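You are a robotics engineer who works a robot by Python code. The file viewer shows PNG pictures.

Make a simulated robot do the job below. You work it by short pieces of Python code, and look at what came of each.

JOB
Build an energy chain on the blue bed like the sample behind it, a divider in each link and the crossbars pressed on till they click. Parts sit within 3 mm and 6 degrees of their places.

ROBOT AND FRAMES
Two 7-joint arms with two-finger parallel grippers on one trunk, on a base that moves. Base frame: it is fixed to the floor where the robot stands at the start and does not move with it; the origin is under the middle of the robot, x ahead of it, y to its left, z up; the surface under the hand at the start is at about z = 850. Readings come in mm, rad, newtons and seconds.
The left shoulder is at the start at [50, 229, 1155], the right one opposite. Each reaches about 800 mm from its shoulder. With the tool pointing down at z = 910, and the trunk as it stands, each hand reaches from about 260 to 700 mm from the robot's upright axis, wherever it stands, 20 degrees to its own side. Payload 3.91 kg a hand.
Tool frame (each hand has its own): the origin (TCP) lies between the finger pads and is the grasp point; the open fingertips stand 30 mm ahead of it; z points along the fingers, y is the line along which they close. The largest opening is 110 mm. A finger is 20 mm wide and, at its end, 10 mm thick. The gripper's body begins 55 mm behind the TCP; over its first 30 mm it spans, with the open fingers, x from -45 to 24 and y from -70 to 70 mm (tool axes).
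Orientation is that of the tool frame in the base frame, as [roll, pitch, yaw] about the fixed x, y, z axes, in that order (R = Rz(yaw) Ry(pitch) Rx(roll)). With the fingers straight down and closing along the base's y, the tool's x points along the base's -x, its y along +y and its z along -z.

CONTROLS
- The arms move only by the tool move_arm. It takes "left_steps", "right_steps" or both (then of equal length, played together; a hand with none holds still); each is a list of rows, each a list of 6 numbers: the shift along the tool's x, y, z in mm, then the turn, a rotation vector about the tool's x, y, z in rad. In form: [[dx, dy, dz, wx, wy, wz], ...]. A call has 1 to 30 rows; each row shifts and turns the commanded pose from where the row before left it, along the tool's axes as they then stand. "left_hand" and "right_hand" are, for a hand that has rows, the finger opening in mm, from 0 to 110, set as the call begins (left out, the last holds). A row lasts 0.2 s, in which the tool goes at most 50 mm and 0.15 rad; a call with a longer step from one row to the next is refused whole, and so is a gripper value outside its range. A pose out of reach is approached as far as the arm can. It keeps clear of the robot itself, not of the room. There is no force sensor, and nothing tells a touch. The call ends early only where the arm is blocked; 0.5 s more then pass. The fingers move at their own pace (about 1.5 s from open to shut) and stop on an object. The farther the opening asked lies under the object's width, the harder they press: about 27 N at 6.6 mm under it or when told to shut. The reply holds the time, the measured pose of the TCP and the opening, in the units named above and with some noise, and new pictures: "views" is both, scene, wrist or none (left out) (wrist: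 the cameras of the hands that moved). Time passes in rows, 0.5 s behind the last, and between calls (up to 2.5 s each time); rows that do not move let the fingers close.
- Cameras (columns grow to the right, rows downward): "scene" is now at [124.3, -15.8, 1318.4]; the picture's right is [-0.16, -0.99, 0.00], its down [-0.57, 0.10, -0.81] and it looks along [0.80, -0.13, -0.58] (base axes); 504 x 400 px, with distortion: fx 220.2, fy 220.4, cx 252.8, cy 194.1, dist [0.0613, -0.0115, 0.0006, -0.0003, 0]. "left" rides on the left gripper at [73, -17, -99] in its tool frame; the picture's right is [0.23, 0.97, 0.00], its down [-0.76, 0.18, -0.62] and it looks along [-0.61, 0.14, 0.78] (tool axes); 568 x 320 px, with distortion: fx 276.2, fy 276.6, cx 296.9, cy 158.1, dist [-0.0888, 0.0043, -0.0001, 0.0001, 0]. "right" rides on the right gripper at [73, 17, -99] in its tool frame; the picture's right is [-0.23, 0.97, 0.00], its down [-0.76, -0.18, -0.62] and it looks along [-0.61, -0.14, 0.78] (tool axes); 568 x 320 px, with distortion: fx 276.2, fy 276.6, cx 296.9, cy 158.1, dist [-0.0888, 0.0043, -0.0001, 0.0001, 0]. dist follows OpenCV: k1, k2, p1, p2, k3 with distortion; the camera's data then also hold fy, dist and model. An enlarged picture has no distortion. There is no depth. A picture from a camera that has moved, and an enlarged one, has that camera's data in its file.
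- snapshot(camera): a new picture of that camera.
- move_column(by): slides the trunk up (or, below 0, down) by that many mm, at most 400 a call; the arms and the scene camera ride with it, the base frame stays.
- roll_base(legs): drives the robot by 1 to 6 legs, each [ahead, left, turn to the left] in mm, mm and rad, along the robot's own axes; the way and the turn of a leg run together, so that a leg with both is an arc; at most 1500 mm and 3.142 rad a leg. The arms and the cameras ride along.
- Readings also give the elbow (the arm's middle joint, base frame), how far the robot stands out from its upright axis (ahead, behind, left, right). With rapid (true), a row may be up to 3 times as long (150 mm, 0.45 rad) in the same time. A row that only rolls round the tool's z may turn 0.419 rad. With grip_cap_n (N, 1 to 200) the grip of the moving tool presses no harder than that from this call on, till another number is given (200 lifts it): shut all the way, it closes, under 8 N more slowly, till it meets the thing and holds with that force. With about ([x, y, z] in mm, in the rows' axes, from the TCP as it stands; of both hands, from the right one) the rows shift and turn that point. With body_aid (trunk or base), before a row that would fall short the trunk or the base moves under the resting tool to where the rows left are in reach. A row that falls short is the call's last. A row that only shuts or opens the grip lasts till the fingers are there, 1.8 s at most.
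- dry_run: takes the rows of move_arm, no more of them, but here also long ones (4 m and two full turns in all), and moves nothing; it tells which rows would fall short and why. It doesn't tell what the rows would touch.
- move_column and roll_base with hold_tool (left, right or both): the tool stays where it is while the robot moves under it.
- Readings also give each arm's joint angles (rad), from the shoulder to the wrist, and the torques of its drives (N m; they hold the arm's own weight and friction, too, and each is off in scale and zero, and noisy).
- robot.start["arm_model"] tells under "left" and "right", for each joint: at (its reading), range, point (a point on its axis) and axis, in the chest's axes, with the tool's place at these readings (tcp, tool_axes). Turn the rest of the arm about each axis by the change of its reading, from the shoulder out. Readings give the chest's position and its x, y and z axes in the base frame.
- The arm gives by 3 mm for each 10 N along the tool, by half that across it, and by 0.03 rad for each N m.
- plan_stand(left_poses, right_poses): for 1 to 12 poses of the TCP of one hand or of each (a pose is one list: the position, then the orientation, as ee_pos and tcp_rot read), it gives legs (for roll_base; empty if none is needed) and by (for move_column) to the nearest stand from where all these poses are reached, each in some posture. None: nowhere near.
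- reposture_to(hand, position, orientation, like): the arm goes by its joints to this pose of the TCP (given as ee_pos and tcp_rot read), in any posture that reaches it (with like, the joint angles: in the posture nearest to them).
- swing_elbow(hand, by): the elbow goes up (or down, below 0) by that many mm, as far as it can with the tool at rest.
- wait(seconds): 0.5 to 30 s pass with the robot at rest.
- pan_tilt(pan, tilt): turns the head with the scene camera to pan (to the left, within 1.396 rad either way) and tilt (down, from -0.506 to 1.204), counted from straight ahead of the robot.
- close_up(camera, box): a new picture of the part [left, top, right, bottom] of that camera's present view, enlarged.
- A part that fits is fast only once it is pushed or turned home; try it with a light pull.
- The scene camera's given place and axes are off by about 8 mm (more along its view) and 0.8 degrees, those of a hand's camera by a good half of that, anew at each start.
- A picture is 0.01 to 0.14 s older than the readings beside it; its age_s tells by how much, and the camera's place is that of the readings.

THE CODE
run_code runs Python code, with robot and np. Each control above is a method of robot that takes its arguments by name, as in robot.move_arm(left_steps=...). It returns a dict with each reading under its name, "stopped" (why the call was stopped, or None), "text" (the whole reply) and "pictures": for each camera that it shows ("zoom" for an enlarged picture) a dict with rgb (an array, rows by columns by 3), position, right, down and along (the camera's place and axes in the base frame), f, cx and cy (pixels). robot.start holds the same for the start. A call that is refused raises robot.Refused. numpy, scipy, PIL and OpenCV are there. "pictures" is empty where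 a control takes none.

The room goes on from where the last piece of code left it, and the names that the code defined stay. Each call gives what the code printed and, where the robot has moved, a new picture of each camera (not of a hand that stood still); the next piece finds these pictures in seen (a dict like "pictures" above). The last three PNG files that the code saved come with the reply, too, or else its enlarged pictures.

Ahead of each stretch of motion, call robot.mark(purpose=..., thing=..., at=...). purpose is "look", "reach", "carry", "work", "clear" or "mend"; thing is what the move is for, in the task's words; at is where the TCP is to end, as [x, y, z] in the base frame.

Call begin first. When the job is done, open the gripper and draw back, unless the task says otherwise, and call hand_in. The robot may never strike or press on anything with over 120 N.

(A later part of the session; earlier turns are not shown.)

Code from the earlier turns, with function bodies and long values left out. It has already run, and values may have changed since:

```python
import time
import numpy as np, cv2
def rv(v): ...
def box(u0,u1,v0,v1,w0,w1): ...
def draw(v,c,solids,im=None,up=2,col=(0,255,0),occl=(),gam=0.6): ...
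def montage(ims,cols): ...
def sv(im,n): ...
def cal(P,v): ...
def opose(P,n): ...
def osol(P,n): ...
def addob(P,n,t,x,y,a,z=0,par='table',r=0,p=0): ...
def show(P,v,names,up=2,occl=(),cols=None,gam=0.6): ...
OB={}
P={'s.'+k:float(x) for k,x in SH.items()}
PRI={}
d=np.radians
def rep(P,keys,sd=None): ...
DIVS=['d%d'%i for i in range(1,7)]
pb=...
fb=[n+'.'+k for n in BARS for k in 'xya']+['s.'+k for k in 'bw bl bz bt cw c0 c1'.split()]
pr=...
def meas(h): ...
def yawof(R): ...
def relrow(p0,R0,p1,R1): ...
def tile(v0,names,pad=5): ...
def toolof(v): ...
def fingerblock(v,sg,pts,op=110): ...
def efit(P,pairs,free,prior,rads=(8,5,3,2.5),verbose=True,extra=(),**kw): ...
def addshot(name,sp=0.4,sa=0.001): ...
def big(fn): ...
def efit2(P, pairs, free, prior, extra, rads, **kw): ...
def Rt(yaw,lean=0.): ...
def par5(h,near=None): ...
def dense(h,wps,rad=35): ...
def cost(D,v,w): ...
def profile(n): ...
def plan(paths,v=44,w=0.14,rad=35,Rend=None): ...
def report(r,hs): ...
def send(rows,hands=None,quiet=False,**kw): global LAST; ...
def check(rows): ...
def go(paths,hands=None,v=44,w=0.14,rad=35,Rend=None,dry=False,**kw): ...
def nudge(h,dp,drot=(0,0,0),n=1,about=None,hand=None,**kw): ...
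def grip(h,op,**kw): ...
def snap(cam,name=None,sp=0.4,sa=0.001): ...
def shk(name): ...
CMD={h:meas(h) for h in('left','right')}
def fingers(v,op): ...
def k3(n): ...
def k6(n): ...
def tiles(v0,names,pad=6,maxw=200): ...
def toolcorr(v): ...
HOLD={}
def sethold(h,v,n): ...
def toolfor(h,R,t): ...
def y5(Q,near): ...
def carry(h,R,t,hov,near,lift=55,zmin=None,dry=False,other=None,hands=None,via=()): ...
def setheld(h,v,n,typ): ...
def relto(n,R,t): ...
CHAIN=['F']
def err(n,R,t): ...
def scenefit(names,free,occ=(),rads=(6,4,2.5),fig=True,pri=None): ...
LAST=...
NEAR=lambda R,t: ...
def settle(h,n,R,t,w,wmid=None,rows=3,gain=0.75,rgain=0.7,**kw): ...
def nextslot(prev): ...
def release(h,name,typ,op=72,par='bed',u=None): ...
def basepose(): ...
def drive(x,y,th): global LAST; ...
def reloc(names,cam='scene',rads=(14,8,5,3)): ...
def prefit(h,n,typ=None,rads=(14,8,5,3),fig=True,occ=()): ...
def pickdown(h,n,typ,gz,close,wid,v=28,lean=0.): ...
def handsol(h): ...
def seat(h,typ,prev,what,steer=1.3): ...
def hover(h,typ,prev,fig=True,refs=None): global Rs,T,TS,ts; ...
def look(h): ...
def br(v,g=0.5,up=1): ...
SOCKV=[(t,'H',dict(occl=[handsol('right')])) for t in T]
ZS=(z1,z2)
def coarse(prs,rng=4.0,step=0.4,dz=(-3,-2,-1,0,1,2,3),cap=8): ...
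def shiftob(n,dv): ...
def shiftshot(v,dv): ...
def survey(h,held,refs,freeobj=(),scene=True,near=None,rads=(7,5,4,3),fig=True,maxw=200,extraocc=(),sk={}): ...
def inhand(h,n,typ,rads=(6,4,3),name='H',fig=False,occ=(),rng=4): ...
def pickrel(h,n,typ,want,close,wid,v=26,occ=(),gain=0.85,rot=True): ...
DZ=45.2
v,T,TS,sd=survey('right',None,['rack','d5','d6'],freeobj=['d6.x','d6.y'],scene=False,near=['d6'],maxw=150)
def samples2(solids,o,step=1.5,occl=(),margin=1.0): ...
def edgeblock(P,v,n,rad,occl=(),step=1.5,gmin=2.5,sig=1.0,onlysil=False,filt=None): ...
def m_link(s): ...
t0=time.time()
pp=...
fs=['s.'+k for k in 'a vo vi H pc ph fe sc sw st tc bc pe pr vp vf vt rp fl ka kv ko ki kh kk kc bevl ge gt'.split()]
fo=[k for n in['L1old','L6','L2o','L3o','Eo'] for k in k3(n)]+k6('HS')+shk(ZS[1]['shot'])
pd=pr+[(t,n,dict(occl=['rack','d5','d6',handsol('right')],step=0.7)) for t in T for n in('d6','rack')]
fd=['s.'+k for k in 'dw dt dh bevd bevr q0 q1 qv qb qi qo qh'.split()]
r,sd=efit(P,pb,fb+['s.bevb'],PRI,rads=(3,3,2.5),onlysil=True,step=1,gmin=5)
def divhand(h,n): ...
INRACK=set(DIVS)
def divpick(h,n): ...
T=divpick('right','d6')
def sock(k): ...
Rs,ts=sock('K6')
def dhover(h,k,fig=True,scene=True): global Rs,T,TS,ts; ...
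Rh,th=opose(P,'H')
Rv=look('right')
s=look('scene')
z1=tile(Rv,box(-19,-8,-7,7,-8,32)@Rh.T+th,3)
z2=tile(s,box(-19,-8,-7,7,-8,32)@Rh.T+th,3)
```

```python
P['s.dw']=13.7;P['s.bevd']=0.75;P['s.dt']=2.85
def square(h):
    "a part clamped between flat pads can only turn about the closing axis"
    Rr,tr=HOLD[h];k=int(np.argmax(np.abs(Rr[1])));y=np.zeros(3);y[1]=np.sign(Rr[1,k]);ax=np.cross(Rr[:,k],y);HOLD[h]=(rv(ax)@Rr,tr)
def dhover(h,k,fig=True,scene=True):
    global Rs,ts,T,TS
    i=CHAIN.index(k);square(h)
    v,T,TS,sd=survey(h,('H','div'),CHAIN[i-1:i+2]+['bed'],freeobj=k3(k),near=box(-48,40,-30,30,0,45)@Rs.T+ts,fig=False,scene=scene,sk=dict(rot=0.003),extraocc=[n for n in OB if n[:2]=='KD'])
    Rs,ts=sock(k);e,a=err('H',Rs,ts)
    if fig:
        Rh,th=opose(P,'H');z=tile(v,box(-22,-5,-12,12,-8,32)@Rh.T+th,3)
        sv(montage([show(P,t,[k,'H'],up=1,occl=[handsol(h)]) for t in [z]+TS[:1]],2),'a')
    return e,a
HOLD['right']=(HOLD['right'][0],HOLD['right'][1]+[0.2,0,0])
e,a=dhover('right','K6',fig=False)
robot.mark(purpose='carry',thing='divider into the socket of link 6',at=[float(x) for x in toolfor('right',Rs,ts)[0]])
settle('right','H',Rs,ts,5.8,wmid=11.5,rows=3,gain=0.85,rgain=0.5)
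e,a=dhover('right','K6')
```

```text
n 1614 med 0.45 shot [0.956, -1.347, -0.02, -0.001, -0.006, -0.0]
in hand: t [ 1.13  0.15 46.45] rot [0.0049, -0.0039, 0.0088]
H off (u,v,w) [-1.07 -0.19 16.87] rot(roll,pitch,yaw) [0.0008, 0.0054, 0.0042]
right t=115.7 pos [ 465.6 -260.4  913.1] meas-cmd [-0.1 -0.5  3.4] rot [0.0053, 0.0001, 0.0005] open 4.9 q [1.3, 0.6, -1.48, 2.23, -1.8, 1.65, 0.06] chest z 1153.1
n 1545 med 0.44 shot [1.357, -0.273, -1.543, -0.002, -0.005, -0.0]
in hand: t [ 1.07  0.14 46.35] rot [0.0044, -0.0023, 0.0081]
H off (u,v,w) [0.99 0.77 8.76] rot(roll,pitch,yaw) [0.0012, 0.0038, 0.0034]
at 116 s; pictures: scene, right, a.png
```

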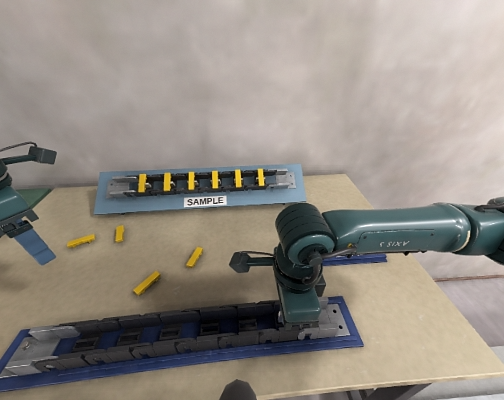

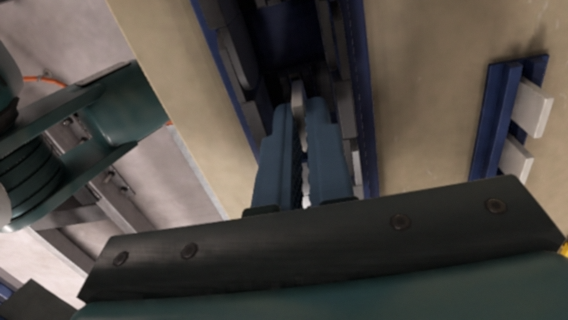

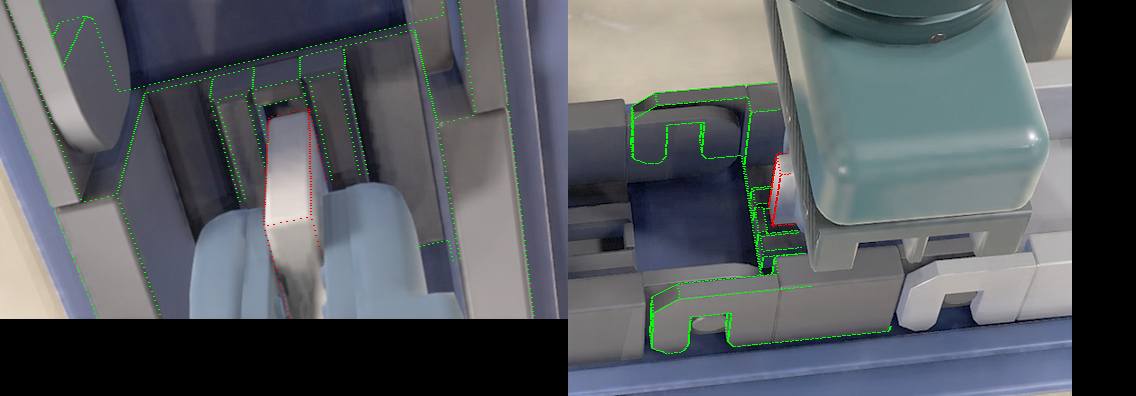

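```python
def path(h,steps,about=None,**kw):
    "steps: list of (du,dv,dw,dpitch) in the axes of Rs, each counted from the present command; one row each"
    p0,R0=CMD[h];p,R=p0,R0;rows=[];c=p0 if about is None else about
    for du,dv,dw,dpi in steps:
        Q=rv(Rs[:,1]*dpi);p1=c+Q@(p0-c)+Rs@[du,dv,dw];R1=Q@R0;rows.append(relrow(p,R,p1,R1));p,R=p1,R1
    return send({h:rows},**kw)
robot.mark(purpose='mend',thing='divider resting on the socket rim of link 6',at=[float(x) for x in toolfor('right',Rs,ts)[0]])
path('right',[(-0.6,-0.4,1.4,0),(-1.4,-0.6,1.2,0),(-1.4,-0.6,-1.0,0)])
e,a=dhover('right','K6')
```

```text
right t=116.6 pos [ 465.3 -259.5  910.4] meas-cmd [ 0.2 -1.   1.7] rot [0.0073, 0.0001, 0.0005] open 4.9 q [1.29, 0.6, -1.49, 2.23, -1.8, 1.64, 0.06] chest z 1152.9
n 1435 med 0.44 shot [0.101, -0.648, -0.585, -0.001, -0.002, -0.001]
in hand: t [-0.32 -0.39 50.87] rot [0.0056, -0.0017, 0.0004]
H off (u,v,w) [ 1.51 -0.56  1.13] rot(roll,pitch,yaw) [0.0026, 0.0045, -0.0012]
at 117 s; pictures: scene, right, a.png
```

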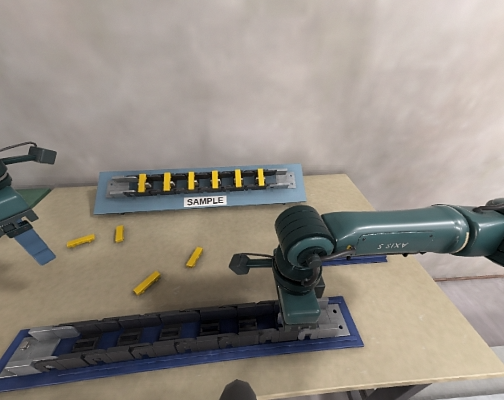

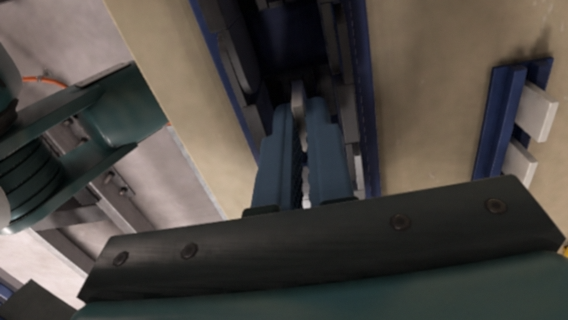

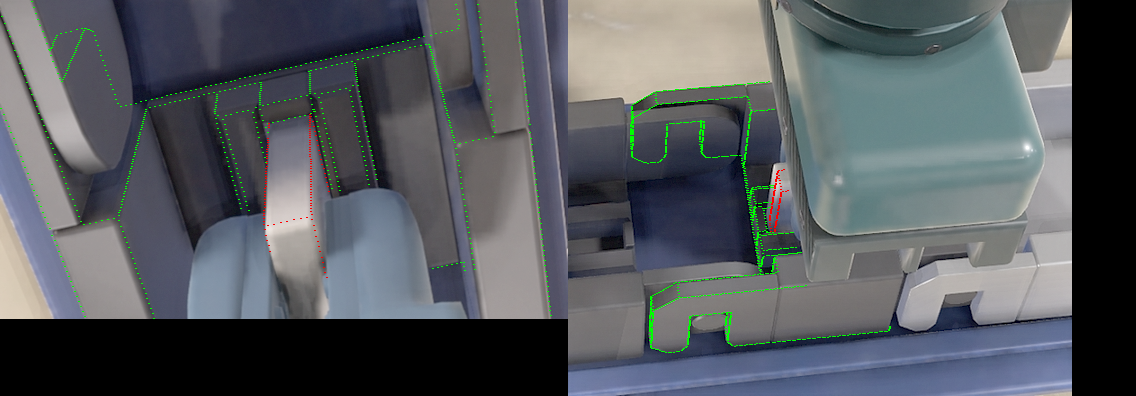

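```python
GOODD=(rv([0,0,0])@HOLD['right'][0],np.array([1.07,0.1,46.4]))
def dtrack(h,k,fig=True):
    "held divider taken as fixed in the hand; only the hand's pose over the link is measured"
    global Rs,ts,T,TS
    i=CHAIN.index(k);keep=HOLD[h];v0=look(h);setheld(h,v0,'H','div')
    v,T,TS,sd=survey(h,None,CHAIN[i-1:i+2]+['bed'],freeobj=k3(k),near=box(-48,40,-30,30,0,45)@Rs.T+ts,fig=False,extraocc=[osol(P,'H')]+[n for n in OB if n[:2]=='KD'])
    HOLD[h]=keep;setheld(h,v,'H','div');Rs,ts=sock(k);e,a=err('H',Rs,ts)
    if fig:
        Rh,th=opose(P,'H');z=tile(v,box(-22,-5,-12,12,-8,32)@Rh.T+th,3)
        sv(montage([show(P,t,[k,'H'],up=1,occl=[handsol(h)]) for t in [z]+TS[:1]],2),'a')
    return e,a
HOLD['right']=GOODD
e,a=dtrack('right','K6',fig=False);assert 4<e[2]<7.5
robot.mark(purpose='carry',thing='divider into the socket of link 6',at=[float(x) for x in toolfor('right',Rs,ts)[0]])
dw=-e[2]-2.5
path('right',[(0.3,0,dw*0.5,0),(0.3,0,dw,0)])
e,a=dtrack('right','K6');print(LAST['right_joint torques'])
```

```text
n 1301 med 0.43 shot [0.067, -0.639, -0.6, -0.001, -0.001, -0.001]
H off (u,v,w) [ 0.13 -0.04  5.62] rot(roll,pitch,yaw) [0.003, 0.0046, -0.0014]
right t=117.2 pos [ 464.2 -258.6  904.1] meas-cmd [-0.9  0.2  3.5] rot [0.0073, 0.0001, 0.0005] open 4.9 q [1.28, 0.6, -1.5, 2.23, -1.82, 1.63, 0.06] chest z 1153.1
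n 1222 med 0.43 shot [-0.044, -0.072, -0.653, -0.002, -0.002, -0.002]
H off (u,v,w) [-0.02 -0.16 -0.02] rot(roll,pitch,yaw) [0.0052, 0.0059, -0.0009]
[8.05, -0.21, 3.57, 1.02, -0.19, -0.07, 0.03]
at 117 s; pictures: scene, right, a.png
```

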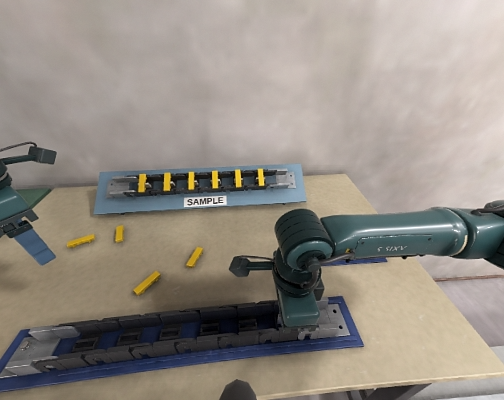

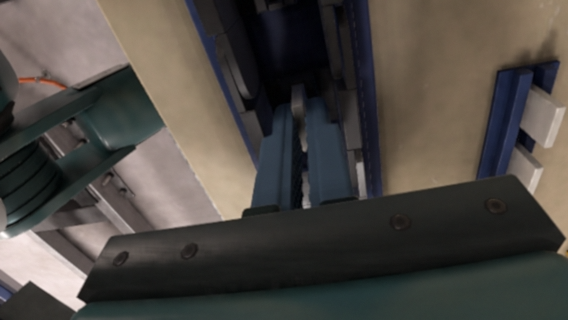

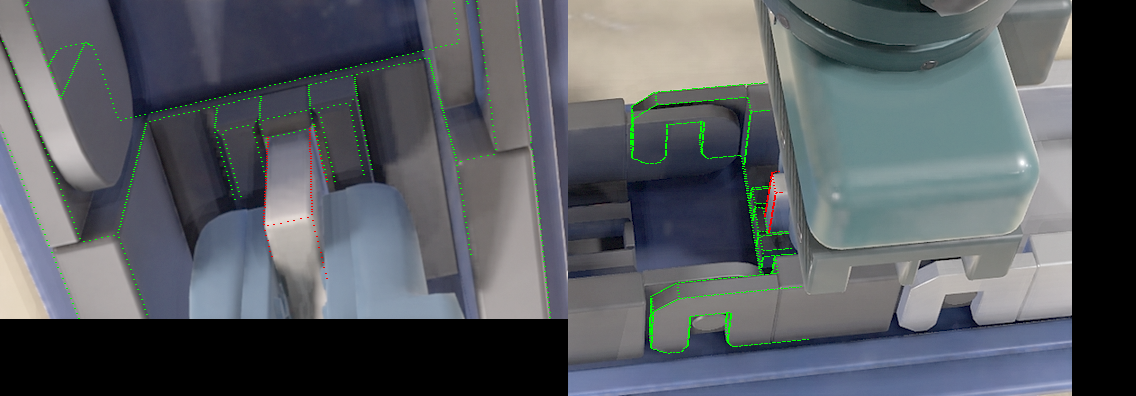

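```python
TILT=0.09
def divdone(h,k):
    i=k[1];robot.mark(purpose='clear',thing='divider in link '+i,at=[float(x) for x in CMD[h][0]+[0,0,50]])
    grip(h,14,quiet=True);addob(P,'KD'+i,'div',0,0,0,z=P['s.fl'],par=k)
def divfetch(h,n,k,fromlink=True):
    global Rs,ts
    Rd,td=opose(P,n);aD=yawof(Rd)+np.pi;c=par5(h)
    robot.mark(purpose='reach',thing='divider for link '+k[1],at=[float(td[0]),float(td[1]),float(td[2]+DZ)])
    z=td[2]+DZ+55
    W=([[c[0],c[1],max(z,c[2]+50),c[3]]] if fromlink else [])+[[td[0],td[1],z,aD],[td[0],td[1],td[2]+DZ+26,aD]]
    go({h:W},rad=22)
    divpick(h,n);INRACK.discard(n)
    Rs,ts=sock(k)
    robot.mark(purpose='carry',thing='divider for link '+k[1],at=[float(x) for x in toolfor(h,Rs,ts)[0]])
    square(h);Rtl=Rs@rv([0,-TILT,0])
    carry(h,Rtl,ts+Rs@[1.2,0,0],14.5,d(90),lift=62)
    return dhover(h,k)
divdone('right','K6')
e,a=divfetch('right','d5','K5')
```

```text
right t=120.1 pos [ 602.6 -470.   926. ] meas-cmd [-0.5 -0.9  1.3] rot [0.003, 0.0004, 0.0014] open 13.8 q [1.3, 1.04, -1.35, 1.81, -1.7, 1.59, -0.82] chest z 1153.0
n 471 med 0.53 shot [-1.692, -1.995, -0.487, -0.0, 0.002, 0.005]
in hand: t [ 1.26 -0.4  72.95] rot [-0.0055, -0.0006, 0.0017]
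right t=121.5 pos [ 602.4 -469.1  898.6] meas-cmd [-0.3 -1.1  1.7] rot [0.003, 0.0004, 0.0014] open 4.9 q [1.25, 1.03, -1.37, 1.79, -1.74, 1.53, -0.82] chest z 1153.0
n 345 med 0.54 shot [0.603, -0.705, 0.486, 0.001, 0.004, 0.003]
in hand: t [-0.81 -0.22 44.72] rot [-0.004, -0.0032, -0.0015]
right t=124.2 pos [ 465.9 -185.   918.6] meas-cmd [ 0.1 -0.5  0.3] rot [0.0078, -0.0036, 0.0006] open 4.8 q [1.4, 0.27, -1.57, 2.03, -1.72, 1.69, 0.19] chest z 1151.6
n 1469 med 0.46 shot [0.76, -0.143, 0.033, -0.002, -0.003, -0.001]
in hand: t [-0.23  0.07 44.1 ] rot [0.0044, -0.002, 0.002]
H off (u,v,w) [ 0.83  0.72 15.6 ] rot(roll,pitch,yaw) [0.0043, -0.0857, -0.0007]
at 124 s; pictures: scene, right, a.png
```

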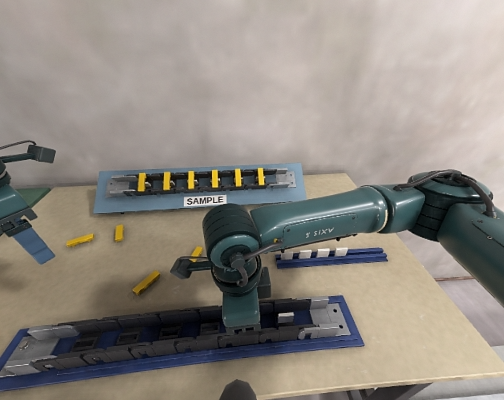

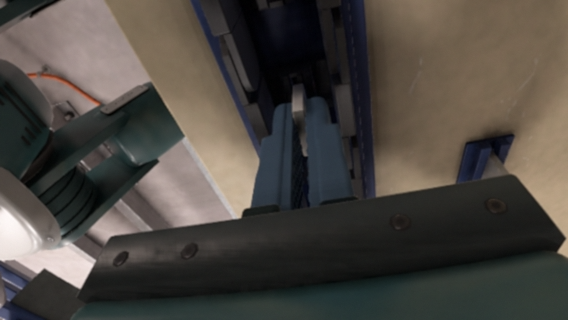

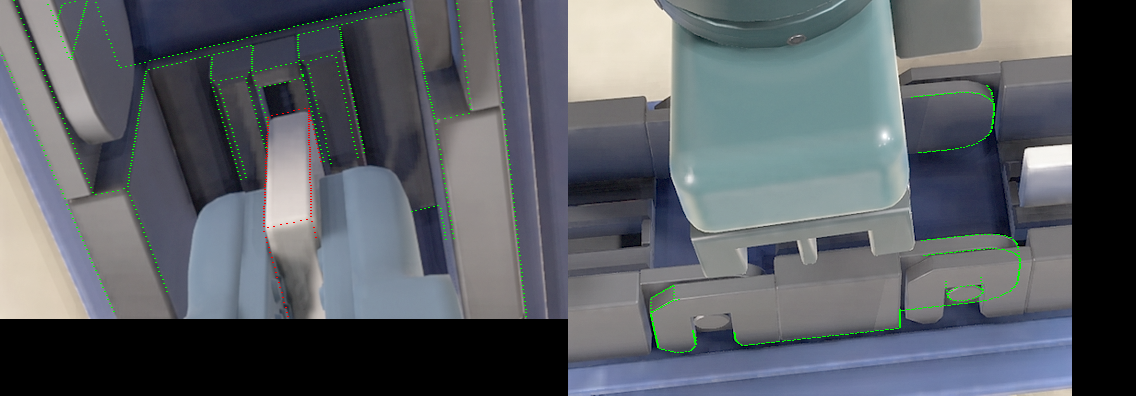

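```python
def divinsert(h,k,e,a):
    robot.mark(purpose='carry',thing='divider into the socket of link '+k[1],at=[float(x) for x in toolfor(h,Rs,ts)[0]])
    assert abs(e[0]-1.2)<3.5 and abs(e[1])<3 and 11<e[2]<19 and survey.med<0.9
    u0=1.2+0.75*(e[0]-1.2);v0=0.7*e[1];w0=e[2];pi=-a[1];square(h)
    tg=[(1.3,0.5*(w0+8.2),0),(1.3,8.4,0),(0.1,8.0,0),(-1.2,7.4,0),(-1.0,4.0,0.6),(-0.3,0.3,1),(0,-2.3,1)]
    path(h,[(u-u0,-v0,w-w0,f*pi) for u,w,f in tg],about=opose(P,'H')[1])
    e,a=dtrack(h,k);assert e[2]<1.0 and abs(e[0])<1.5,'not home'
    return e,a
e,a=divinsert('right','K5',e,a)
```

```text
right t=125.8 pos [ 465.7 -186.7  902.9] meas-cmd [0.4 0.6 2.3] rot [0.0021, -0.0037, 0.0013] open 4.8 q [1.36, 0.33, -1.57, 2.07, -1.79, 1.6, 0.17] chest z 1151.6
n 1261 med 0.47 shot [1.559, -0.646, 0.028, -0.002, -0.003, -0.002]
H off (u,v,w) [-0.45 -0.12  0.37] rot(roll,pitch,yaw) [-0.0008, -0.0037, 0.0031]
at 126 s; pictures: scene, right, a.png
```

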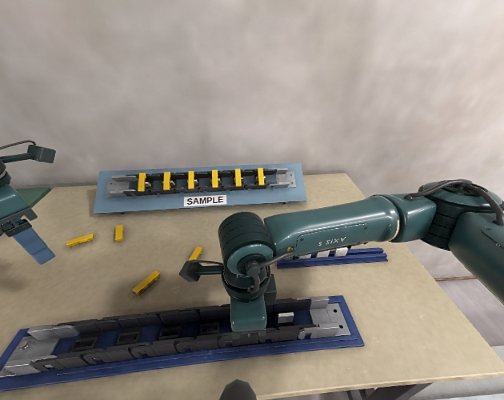

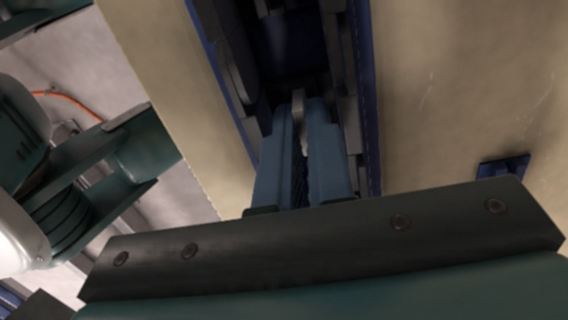

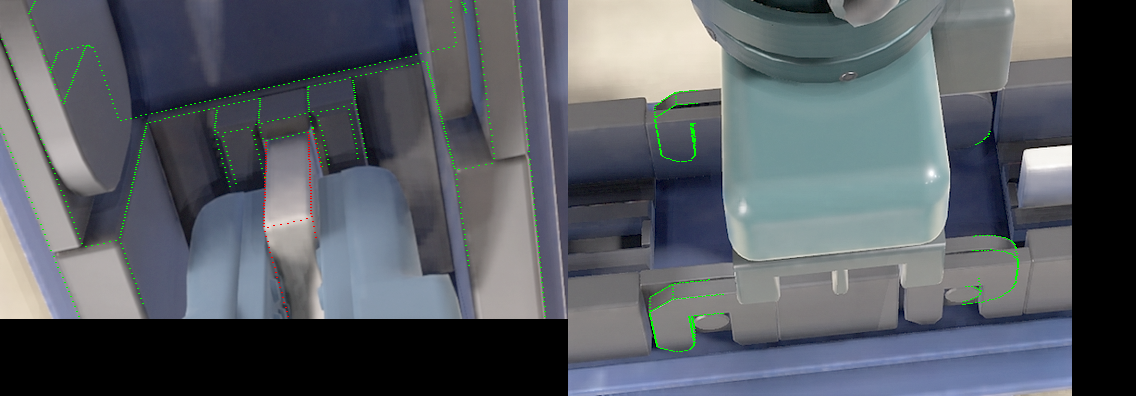

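```python
divdone('right','K5')
e,a=divfetch('right','d4','K4')
e,a=divinsert('right','K4',e,a)
```

```text
right t=128.8 pos [ 603.2 -426.6  926.7] meas-cmd [-0.2 -1.5  2. ] rot [0.001, -0.0026, 0.0024] open 13.8 q [1.4, 0.95, -1.45, 1.83, -1.68, 1.57, -0.69] chest z 1150.9
n 471 med 0.46 shot [-0.804, -0.86, -0.408, 0.003, 0.001, 0.007]
in hand: t [ 0.82 -0.65 74.19] rot [-0.0085, -0.0013, 0.0036]
right t=130.6 pos [ 602.9 -424.3  897.4] meas-cmd [0.1 0.1 1.7] rot [-0.001, -0.0036, 0.0024] open 4.7 q [1.35, 0.94, -1.49, 1.82, -1.72, 1.5, -0.69] chest z 1152.5
n 356 med 0.50 shot [-0.077, -0.264, -0.906, 0.002, 0.001, 0.003]
in hand: t [-0.08 -0.22 43.96] rot [-0.0061, -0.0002, 0.0009]
right t=133.5 pos [ 466.2 -116.4  918. ] meas-cmd [-0.3 -1.1  0.4] rot [0.0007, -0.0046, 0.0008] open 4.7 q [1.42, 0.04, -1.58, 1.82, -1.7, 1.68, 0.22] chest z 1151.3
n 1486 med 0.48 shot [1.566, 0.355, 0.166, -0.002, -0.004, -0.002]
in hand: t [-0.53  0.05 44.46] rot [0.0072, -0.0002, 0.0077]
H off (u,v,w) [ 2.86  0.76 16.19] rot(roll,pitch,yaw) [0.0074, -0.0894, 0.0077]
right t=135.1 pos [ 463.9 -118.4  903. ] meas-cmd [-2.  -1.7  3.5] rot [0.0034, -0.0026, 0.0024] open 4.7 q [1.38, 0.1, -1.6, 1.88, -1.77, 1.59, 0.22] chest z 1151.3
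n 1162 med 0.47 shot [1.094, -0.017, 0.22, -0.004, -0.003, -0.005]
H off (u,v,w) [ 0.55 -0.35 -0.34] rot(roll,pitch,yaw) [-0.0029, -0.0016, -0.0001]
at 135 s; pictures: scene, right, a.png
```

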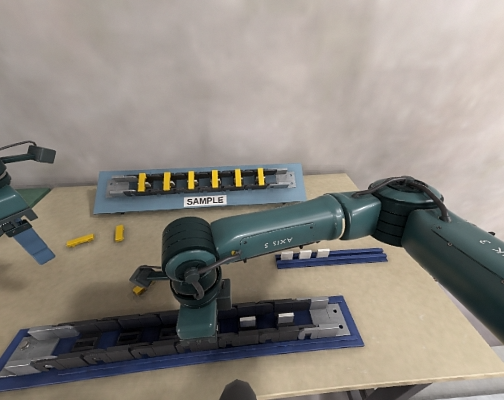

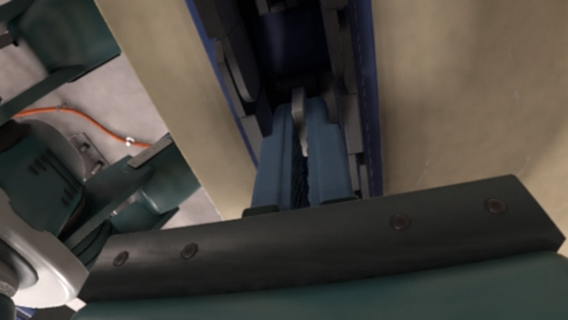

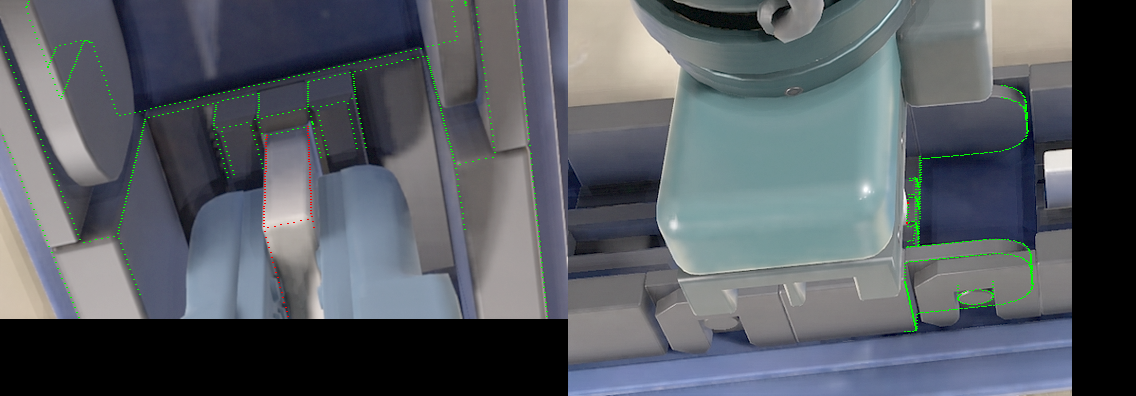

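```python
divdone('right','K4')
e,a=divfetch('right','d3','K3')
e,a=divinsert('right','K3',e,a)
```

```text
right t=138.2 pos [ 603.2 -382.8  927.5] meas-cmd [-0.5 -1.6  2.8] rot [0.003, -0.0026, -0.0036] open 13.5 q [1.4, 0.84, -1.46, 1.83, -1.69, 1.58, -0.58] chest z 1151.3
n 473 med 0.47 shot [0.128, 0.069, -0.072, 0.001, 0.0, 0.005]
in hand: t [ 1.45 -0.54 73.87] rot [-0.0078, -0.0019, 0.0073]
right t=139.5 pos [ 600.9 -380.5  898.7] meas-cmd [-2.4 -0.5  2.7] rot [0.003, -0.0026, -0.0036] open 5.0 q [1.35, 0.83, -1.48, 1.82, -1.74, 1.53, -0.57] chest z 1151.3
n 341 med 0.53 shot [0.484, 0.07, -0.638, 0.001, -0.0, -0.0]
in hand: t [ 1.64  0.36 45.01] rot [-0.0044, -0.0025, 0.0041]
right t=142.4 pos [464.8 -46.  921. ] meas-cmd [-1.7  0.7  2.2] rot [0.0024, -0.0006, 0.0024] open 5.0 q [1.43, -0.18, -1.59, 1.58, -1.69, 1.66, 0.2] chest z 1151.1
n 1428 med 0.53 shot [0.333, -0.977, 0.313, -0.001, -0.004, -0.003]
in hand: t [ 0.88  0.25 45.01] rot [0.0084, -0.0025, -0.0003]
H off (u,v,w) [ 2.42 -2.19 16.56] rot(roll,pitch,yaw) [0.0042, -0.0872, -0.0014]
right t=144.1 pos [466.  -47.8 911.5] meas-cmd [-2.   0.6 11.4] rot [0.0023, -0.0039, 0.0043] open 5.1 q [1.4, -0.12, -1.59, 1.64, -1.74, 1.58, 0.2] chest z 1152.2
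n 1191 med 0.47 shot [0.755, -1.084, -0.321, -0.002, -0.003, -0.004]
H off (u,v,w) [-0.11  0.49  8.13] rot(roll,pitch,yaw) [0.0008, -0.0028, 0.0021]
Traceback (most recent call last):
  File "code78", line 4, in <module>
    e,a=divinsert('right','K3',e,a)
        ~~~~~~~~~^^^^^^^^^^^^^^^^^^
  File "code76", line 8, in divinsert
    e,a=dtrack(h,k);assert e[2]<1.0 and abs(e[0])<1.5,'not home'
                           ^^^^^^^^^^^^^^^^^^^^^^^^^^
AssertionError: not home
at 144 s; pictures: scene, right, a.png
```

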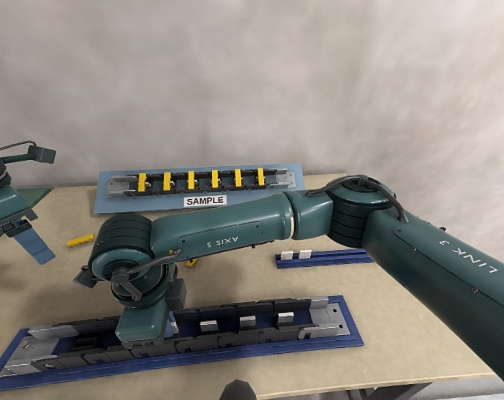

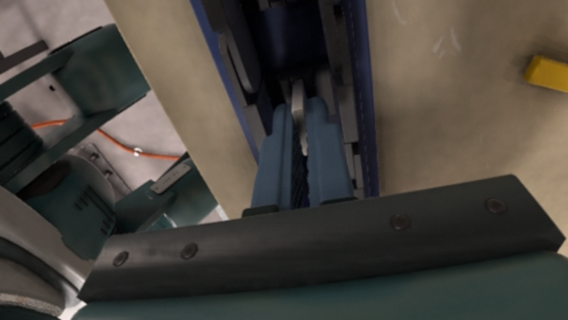

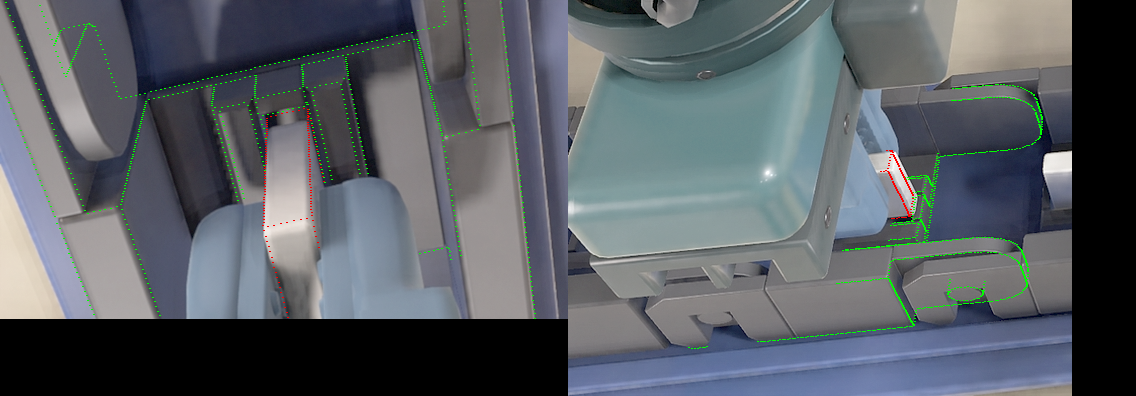

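```python
robot.mark(purpose='mend',thing='divider resting on the socket rim of link 3',at=[float(x) for x in toolfor('right',Rs,ts)[0]])
path('right',[(0,0,6,0),(0,0,11.0,0)])
square('right')
i=CHAIN.index('K3')
v,T,TS,sd=survey('right',('H','div'),CHAIN[i-1:i+2]+['bed'],freeobj=k3('K3'),near=box(-48,40,-30,30,0,45)@Rs.T+ts,fig=False,sk=dict(rot=0.03),rads=(10,7,5,4,3),extraocc=[n for n in OB if n[:2]=='KD'])
Rs,ts=sock('K3');e,a=err('H',Rs,ts);Rh,th=opose(P,'H')
z=tile(v,box(-22,-5,-12,12,-8,32)@Rh.T+th,3);z2=tile(look('scene'),box(0,22,-12,12,-8,32)@Rh.T+th,3);z2['shot']=TS[0]['shot']
sv(montage([show(P,t,['K3','H'],up=1.5,occl=[handsol('right')]) for t in [z,z2]],2),'a')
```

```text
right t=144.8 pos [465.6 -49.7 912.9] meas-cmd [-2.4 -1.3  1.8] rot [0.0043, -0.0019, 0.0043] open 5.0 q [1.41, -0.11, -1.58, 1.64, -1.74, 1.58, 0.2] chest z 1151.6
n 1380 med 0.46 shot [1.348, 0.447, -1.207, -0.003, -0.003, -0.004]
in hand: t [-0.62  0.24 45.36] rot [0.0103, -0.0036, 0.021]
H off (u,v,w) [2.62 1.42 8.6 ] rot(roll,pitch,yaw) [0.0094, -0.0033, 0.022]
at 145 s; pictures: scene, a.png
```

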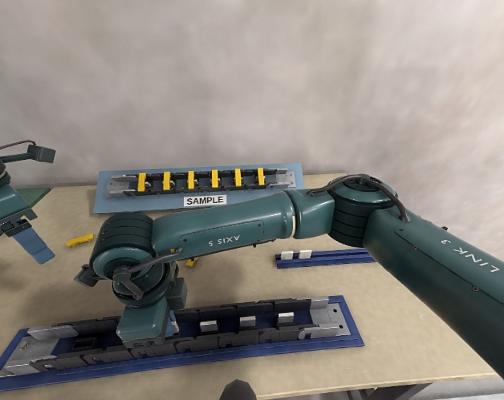

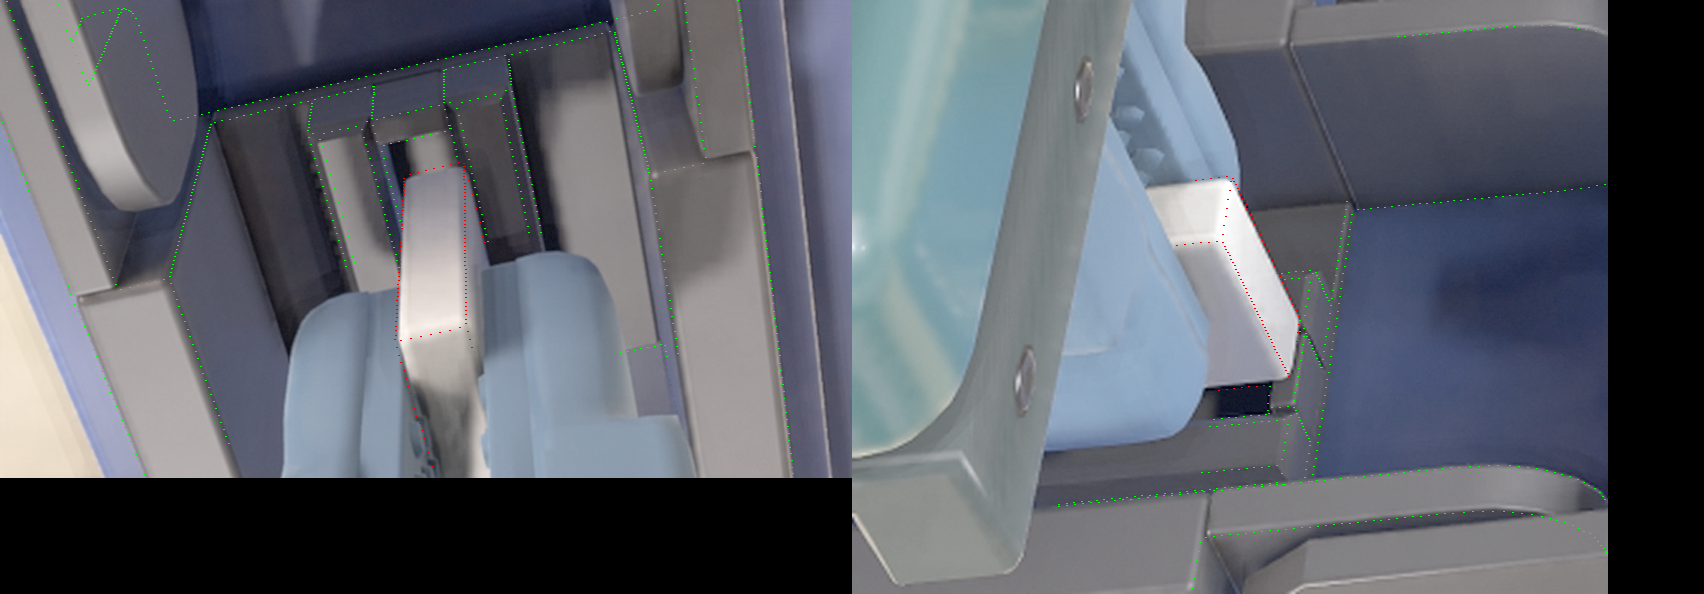

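```python
TILT=0.12
def divinsert(h,k,e,a,pre=False):
    assert abs(e[0]-1.2)<3.5 and abs(e[1])<3 and survey.med<0.9
    u0=1.2+0.8*(e[0]-1.2);v0=0.65*e[1];w0=e[2];square(h)
    tg=[(1.3,max(11.5,0.5*(w0+8.4)),1),(1.3,8.6,1),(-0.3,8.4,1),(-1.6,8.1,1),(-1.6,6.5,0.8),(-0.9,3.0,0.3),(-0.3,-0.5,0),(0,-2.3,0)]
    path(h,[(u-u0,-v0,w-w0,-f*TILT-a[1]) for u,w,f in tg],about=opose(P,'H')[1])
    e,a=dtrack(h,k);assert e[2]<1.0 and abs(e[0])<1.5,'not home'
    return e,a
e,a=divinsert('right','K3',e,a)
```

```text
right t=146.7 pos [467.8 -47.8 903.9] meas-cmd [ 0.7 -1.6  3.7] rot [0.0, 0.0003, 0.0014] open 5.0 q [1.39, -0.12, -1.6, 1.63, -1.75, 1.57, 0.19] chest z 1152.0
n 1131 med 0.54 shot [1.379, -1.485, 0.737, -0.004, -0.003, 0.003]
H off (u,v,w) [ 0.18  0.65 -0.62] rot(roll,pitch,yaw) [-0.001, -0.0046, 0.0019]
at 147 s; pictures: scene, right, a.png
```

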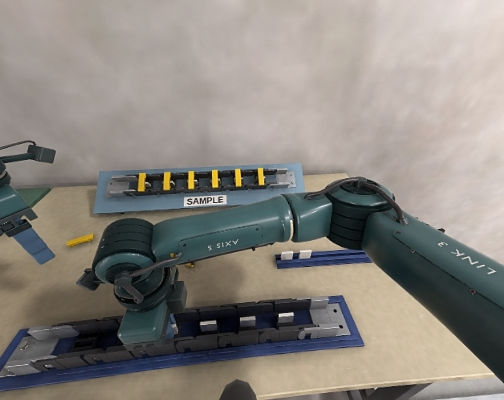

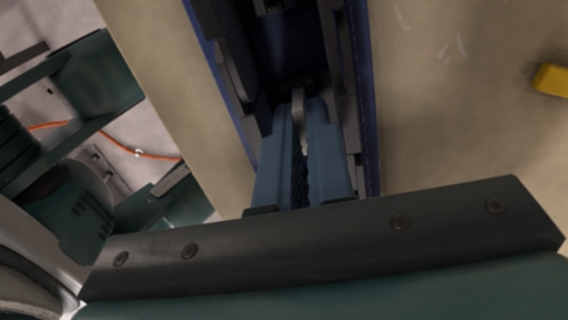

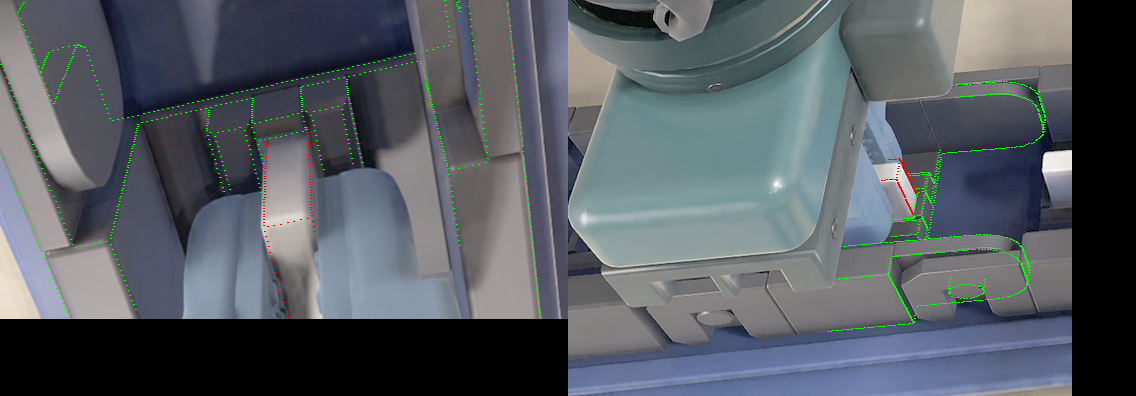

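```python
import inspect
def dhover(h,k,fig=True,scene=True):
    global Rs,ts,T,TS
    i=CHAIN.index(k);square(h)
    # robust in-hand estimate first: wide search on the plate alone
    v=look(h);setheld(h,v,'H','div');HS=handsol(h);Rh,th=opose(P,'H');z=tile(v,box(-22,14,-12,12,-4,34)@Rh.T+th,3)
    prs=[(z,'H',dict(occl=[HS],step=0.5))];best=None;P0=dict(P)
    for du in(-2.4,-1.2,0,1.2,2.4):
        P.update(P0);P['H.x']=du
        pri={'H.a':(0,0.003),'H.r':(0,0.003),'H.p':(0,0.005),'H.y':(0,0.5),'H.z':(0,0.5)}
        r,sd=efit(P,prs,k6('H'),pri,rads=(8,5,3),verbose=False);sc=np.sum(np.exp(-(r/0.7)**2))
        if best is None or sc>best[0]: best=(sc,{q:P[q] for q in k6('H')})
    P.update(best[1]);sethold(h,v,'H');square(h)
    v,T,TS,sd=survey(h,('H','div'),CHAIN[i-1:i+2]+['bed'],freeobj=k3(k),near=box(-48,40,-30,30,0,45)@Rs.T+ts,fig=False,scene=scene,sk=dict(rot=0.003),extraocc=[n for n in OB if n[:2]=='KD'])
    Rs,ts=sock(k);e,a=err('H',Rs,ts)
    if fig:
        Rh,th=opose(P,'H');z=tile(v,box(-22,-5,-12,12,-8,32)@Rh.T+th,3)
        sv(montage([show(P,t,[k,'H'],up=1,occl=[handsol(h)]) for t in [z]+TS[:1]],2),'a')
    return e,a
divdone('right','K3')
h='right';Rd,td=opose(P,'d2');aD=yawof(Rd)+np.pi;c=par5(h);z=td[2]+DZ+55
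robot.mark(purpose='reach',thing='divider for link 2',at=[float(td[0]),float(td[1]),float(td[2]+DZ)])
go({h:[[c[0],c[1],z,c[3]],[td[0],td[1],z,aD],[td[0],td[1],td[2]+DZ+26,aD]]},rad=22)
divpick(h,'d2');INRACK.discard('d2')
Rs,ts=sock('K2');square(h)
robot.mark(purpose='carry',thing='divider for link 2',at=[float(x) for x in toolfor(h,Rs,ts)[0]])
c=par5(h);go({h:[[c[0],c[1],962,c[3]],[490,-140,965,c[3]]]})
drive(155,-55,0)
Rtl=Rs@rv([0,-TILT,0]);p,Q=toolfor(h,Rtl,ts+Rs@[1.2,0,0]+[0,0,15]);yw,ln=y5(Q,d(90))
go({h:[[p[0],p[1],962,yw,ln],[p[0],p[1],p[2],yw,ln]]},Rend={h:Q},rad=20)
e,a=dhover(h,'K2')
```

```text
right t=149.9 pos [ 602.7 -338.1  926. ] meas-cmd [-1.4 -0.8  1.3] rot [0.003, 0.0006, -0.0036] open 13.7 q [1.42, 0.73, -1.49, 1.81, -1.68, 1.58, -0.48] chest z 1151.9
n 468 med 0.56 shot [0.581, -0.833, 1.017, 0.002, -0.0, 0.006]
in hand: t [ 2.45  0.73 72.92] rot [-0.0039, -0.0048, 0.0077]
right t=151.3 pos [ 602.9 -337.9  899.5] meas-cmd [-1.8 -2.7  2.5] rot [0.002, -0.0006, 0.0014] open 5.0 q [1.37, 0.72, -1.51, 1.8, -1.73, 1.53, -0.49] chest z 1151.9
n 367 med 0.56 shot [0.076, 0.079, 0.427, 0.001, 0.0, 0.002]
in hand: t [ 0.03 -0.18 45.97] rot [-0.0038, -0.0043, 0.0006]
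right t=153.3 pos [ 489.3 -142.   969.2] meas-cmd [-0.7 -2.   4.2] rot [0.002, -0.0006, 0.0014] open 4.9 q [1.5, 0.18, -1.48, 1.89, -1.62, 1.66, 0.14] chest z 1151.7
left pred [ 582.5  286.6 1021.8] meas [ 581.7  291.2 1021.3]
right pred [493.  -26.2 969.2] meas [492.1 -21.3 968.9]
base [155.2, -58.8, 0.001] None [521.0, 295.0, 573.0, 319.0] t 155.3
right t=156.2 pos [468.9  25.7 922. ] meas-cmd [ 0.7 -0.5  2. ] rot [0.0027, -0.0016, -0.0007] open 4.9 q [1.46, -0.04, -1.6, 1.73, -1.66, 1.67, 0.22] chest z 1151.3
in hand: t [ 1.05  0.17 46.03] rot [0.003, -0.0039, 0.0037]
n 1551 med 0.51 shot [0.81, -0.258, -0.16, -0.003, -0.003, 0.001]
in hand: t [-0.22  0.12 46.64] rot [0.0071, -0.0021, 0.0132]
H off (u,v,w) [ 1.87  2.5  16.41] rot(roll,pitch,yaw) [0.0051, -0.1195, 0.0083]
at 156 s; pictures: scene, right, left, a.png
```

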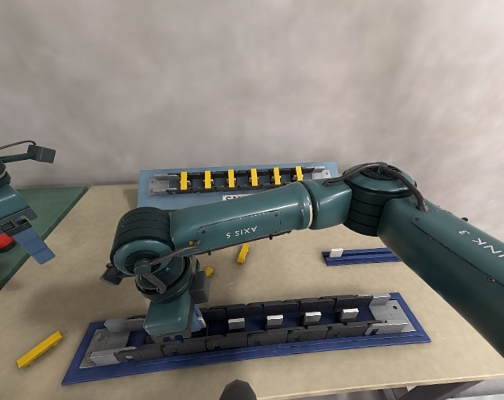

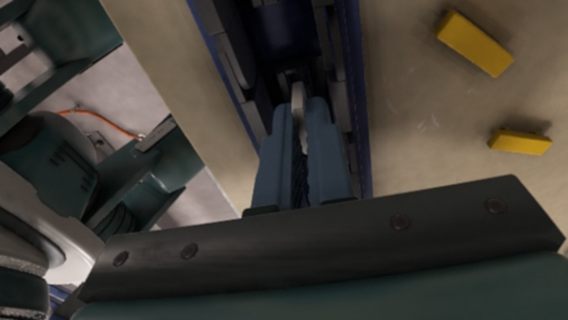

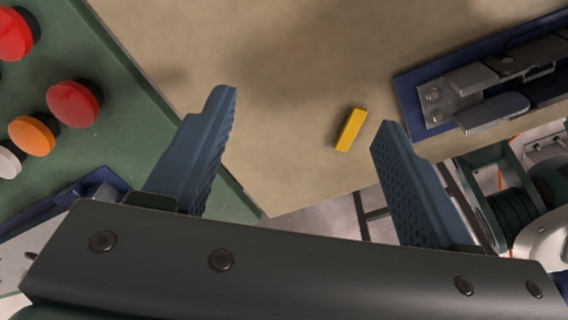

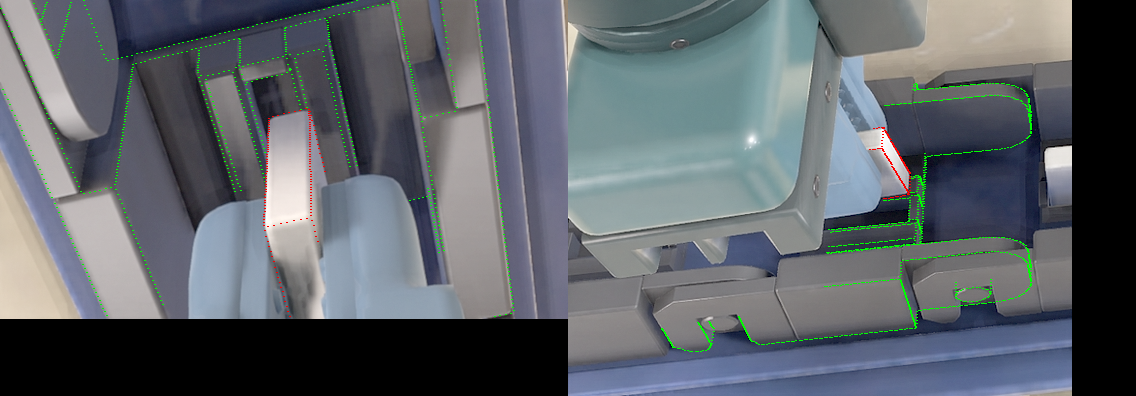

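```python
s=look('scene');TT=[(tile(s,box(-25,25,-28,28,0,36)@opose(P,k)[0].T+opose(P,k)[1],2),k) for k in['K3','K4','K5','K6']]
prs=[];
for t,k in TT:
    i=CHAIN.index(k);oc=CHAIN[i-1:i+2]+['KD'+k[1]]
    prs+=[(t,k,dict(occl=oc,step=1)),(t,'KD'+k[1],dict(occl=oc,step=0.6,onlysil=True)),(t,'bed',dict(occl=oc,step=2))]
Pk=dict(P)
fr_=shk(s['shot'])+[q for t,k in TT for q in k3(k)+['KD%s.x'%k[1],'KD%s.y'%k[1],'KD%s.z'%k[1]]]+['s.dw','s.dt']
r,sd=efit(P,prs,fr_,PRI,rads=(7,5,3,2.5));rep(P,fr_[6:],sd)
sv(montage([show(P,t,[k,'KD'+k[1]],up=1.5,gam=0.8) for t,k in TT[:2]],2),'a')
```

```text
n 3885 med|r| 0.26 inl 0.96
K3.x=211.35(0.66), K3.y=1.92(0.03), K3.a=-0.0003(0.0005), KD3.x=0.31(0.35), KD3.y=-1.29(5.78), KD3.z=5.92(13.12), K4.x=280.98(0.66), K4.y=1.22(0.02), K4.a=-0.0073(0.0005), KD4.x=0.34(1.82), KD4.y=-0.40(5.84), KD4.z=2.69(13.31), K5.x=351.02(0.66), K5.y=0.99(0.02), K5.a=-0.0012(0.0005), KD5.x=0.15(4.10), KD5.y=-0.56(5.85), KD5.z=3.10(13.36), K6.x=421.14(0.68), K6.y=1.27(0.03), K6.a=-0.0066(0.0005), KD6.x=-0.73(6.28), KD6.y=-1.08(5.88), KD6.z=4.17(13.35), s.dw=13.91(0.44), s.dt=2.87(0.09)
at 156 s; pictures: a.png
```

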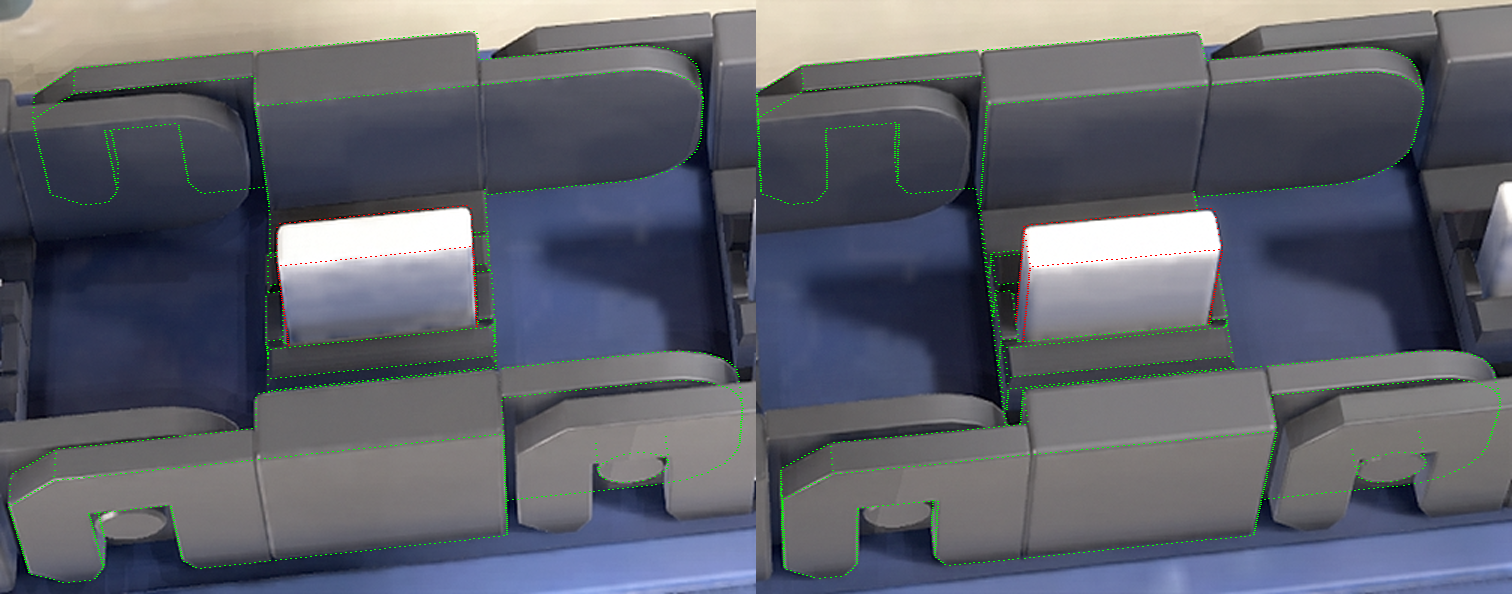

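```python
for t,k in TT: P['KD%s.x'%k[1]]=0.;P['KD%s.y'%k[1]]=0.;P['KD%s.z'%k[1]]=P['s.fl']
P['s.dw']=13.95;P['s.dt']=2.85
e,a=dhover('right','K2',fig=False)
robot.mark(purpose='carry',thing='divider into the socket of link 2',at=[float(x) for x in toolfor('right',Rs,ts)[0]])
def divinsert(h,k,e,a):
    assert abs(e[0]-1.2)<3.5 and abs(e[1])<3 and survey.med<0.9
    u0=1.2+0.8*(e[0]-1.2);v0=0.75*e[1]+0.1;w0=e[2];square(h)
    tg=[(1.0,max(11.5,0.5*(w0+8.4)),1),(1.0,8.6,1),(-0.5,8.4,1),(-1.8,8.1,1),(-1.8,6.5,0.8),(-1.0,3.0,0.3),(-0.3,-0.5,0),(0,-2.3,0)]
    path(h,[(u-u0,-v0,w-w0,-f*TILT-a[1]) for u,w,f in tg],about=opose(P,'H')[1])
    e,a=dtrack(h,k);assert e[2]<1.0 and abs(e[0])<1.5,'not home'
    return e,a
e,a=divinsert('right','K2',e,a)
```

```text
in hand: t [ 0.66  0.11 46.67] rot [0.0039, -0.0013, 0.0029]
n 1522 med 0.50 shot [1.313, 0.63, 0.743, -0.002, -0.003, -0.002]
in hand: t [ 0.05  0.15 45.97] rot [0.0069, -0.0025, 0.0069]
H off (u,v,w) [ 1.68  2.46 16.92] rot(roll,pitch,yaw) [0.0028, -0.1183, -0.0001]
right t=158.0 pos [467.6  23.3 903.1] meas-cmd [1.4 0.7 1.8] rot [0.0084, 0.0001, -0.0009] open 4.9 q [1.4, 0.04, -1.61, 1.82, -1.75, 1.56, 0.22] chest z 1151.4
n 1030 med 0.41 shot [0.56, -0.458, -1.301, -0.001, -0.002, -0.004]
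H off (u,v,w) [-2.97 -0.09 -0.43] rot(roll,pitch,yaw) [-0.0029, 0.0056, -0.0068]
Traceback (most recent call last):
  File "code83", line 13, in <module>
    e,a=divinsert('right','K2',e,a)
        ~~~~~~~~~^^^^^^^^^^^^^^^^^^
  File "code83", line 11, in divinsert
    e,a=dtrack(h,k);assert e[2]<1.0 and abs(e[0])<1.5,'not home'
                           ^^^^^^^^^^^^^^^^^^^^^^^^^^
AssertionError: not home
at 158 s; pictures: scene, right, a.png
```

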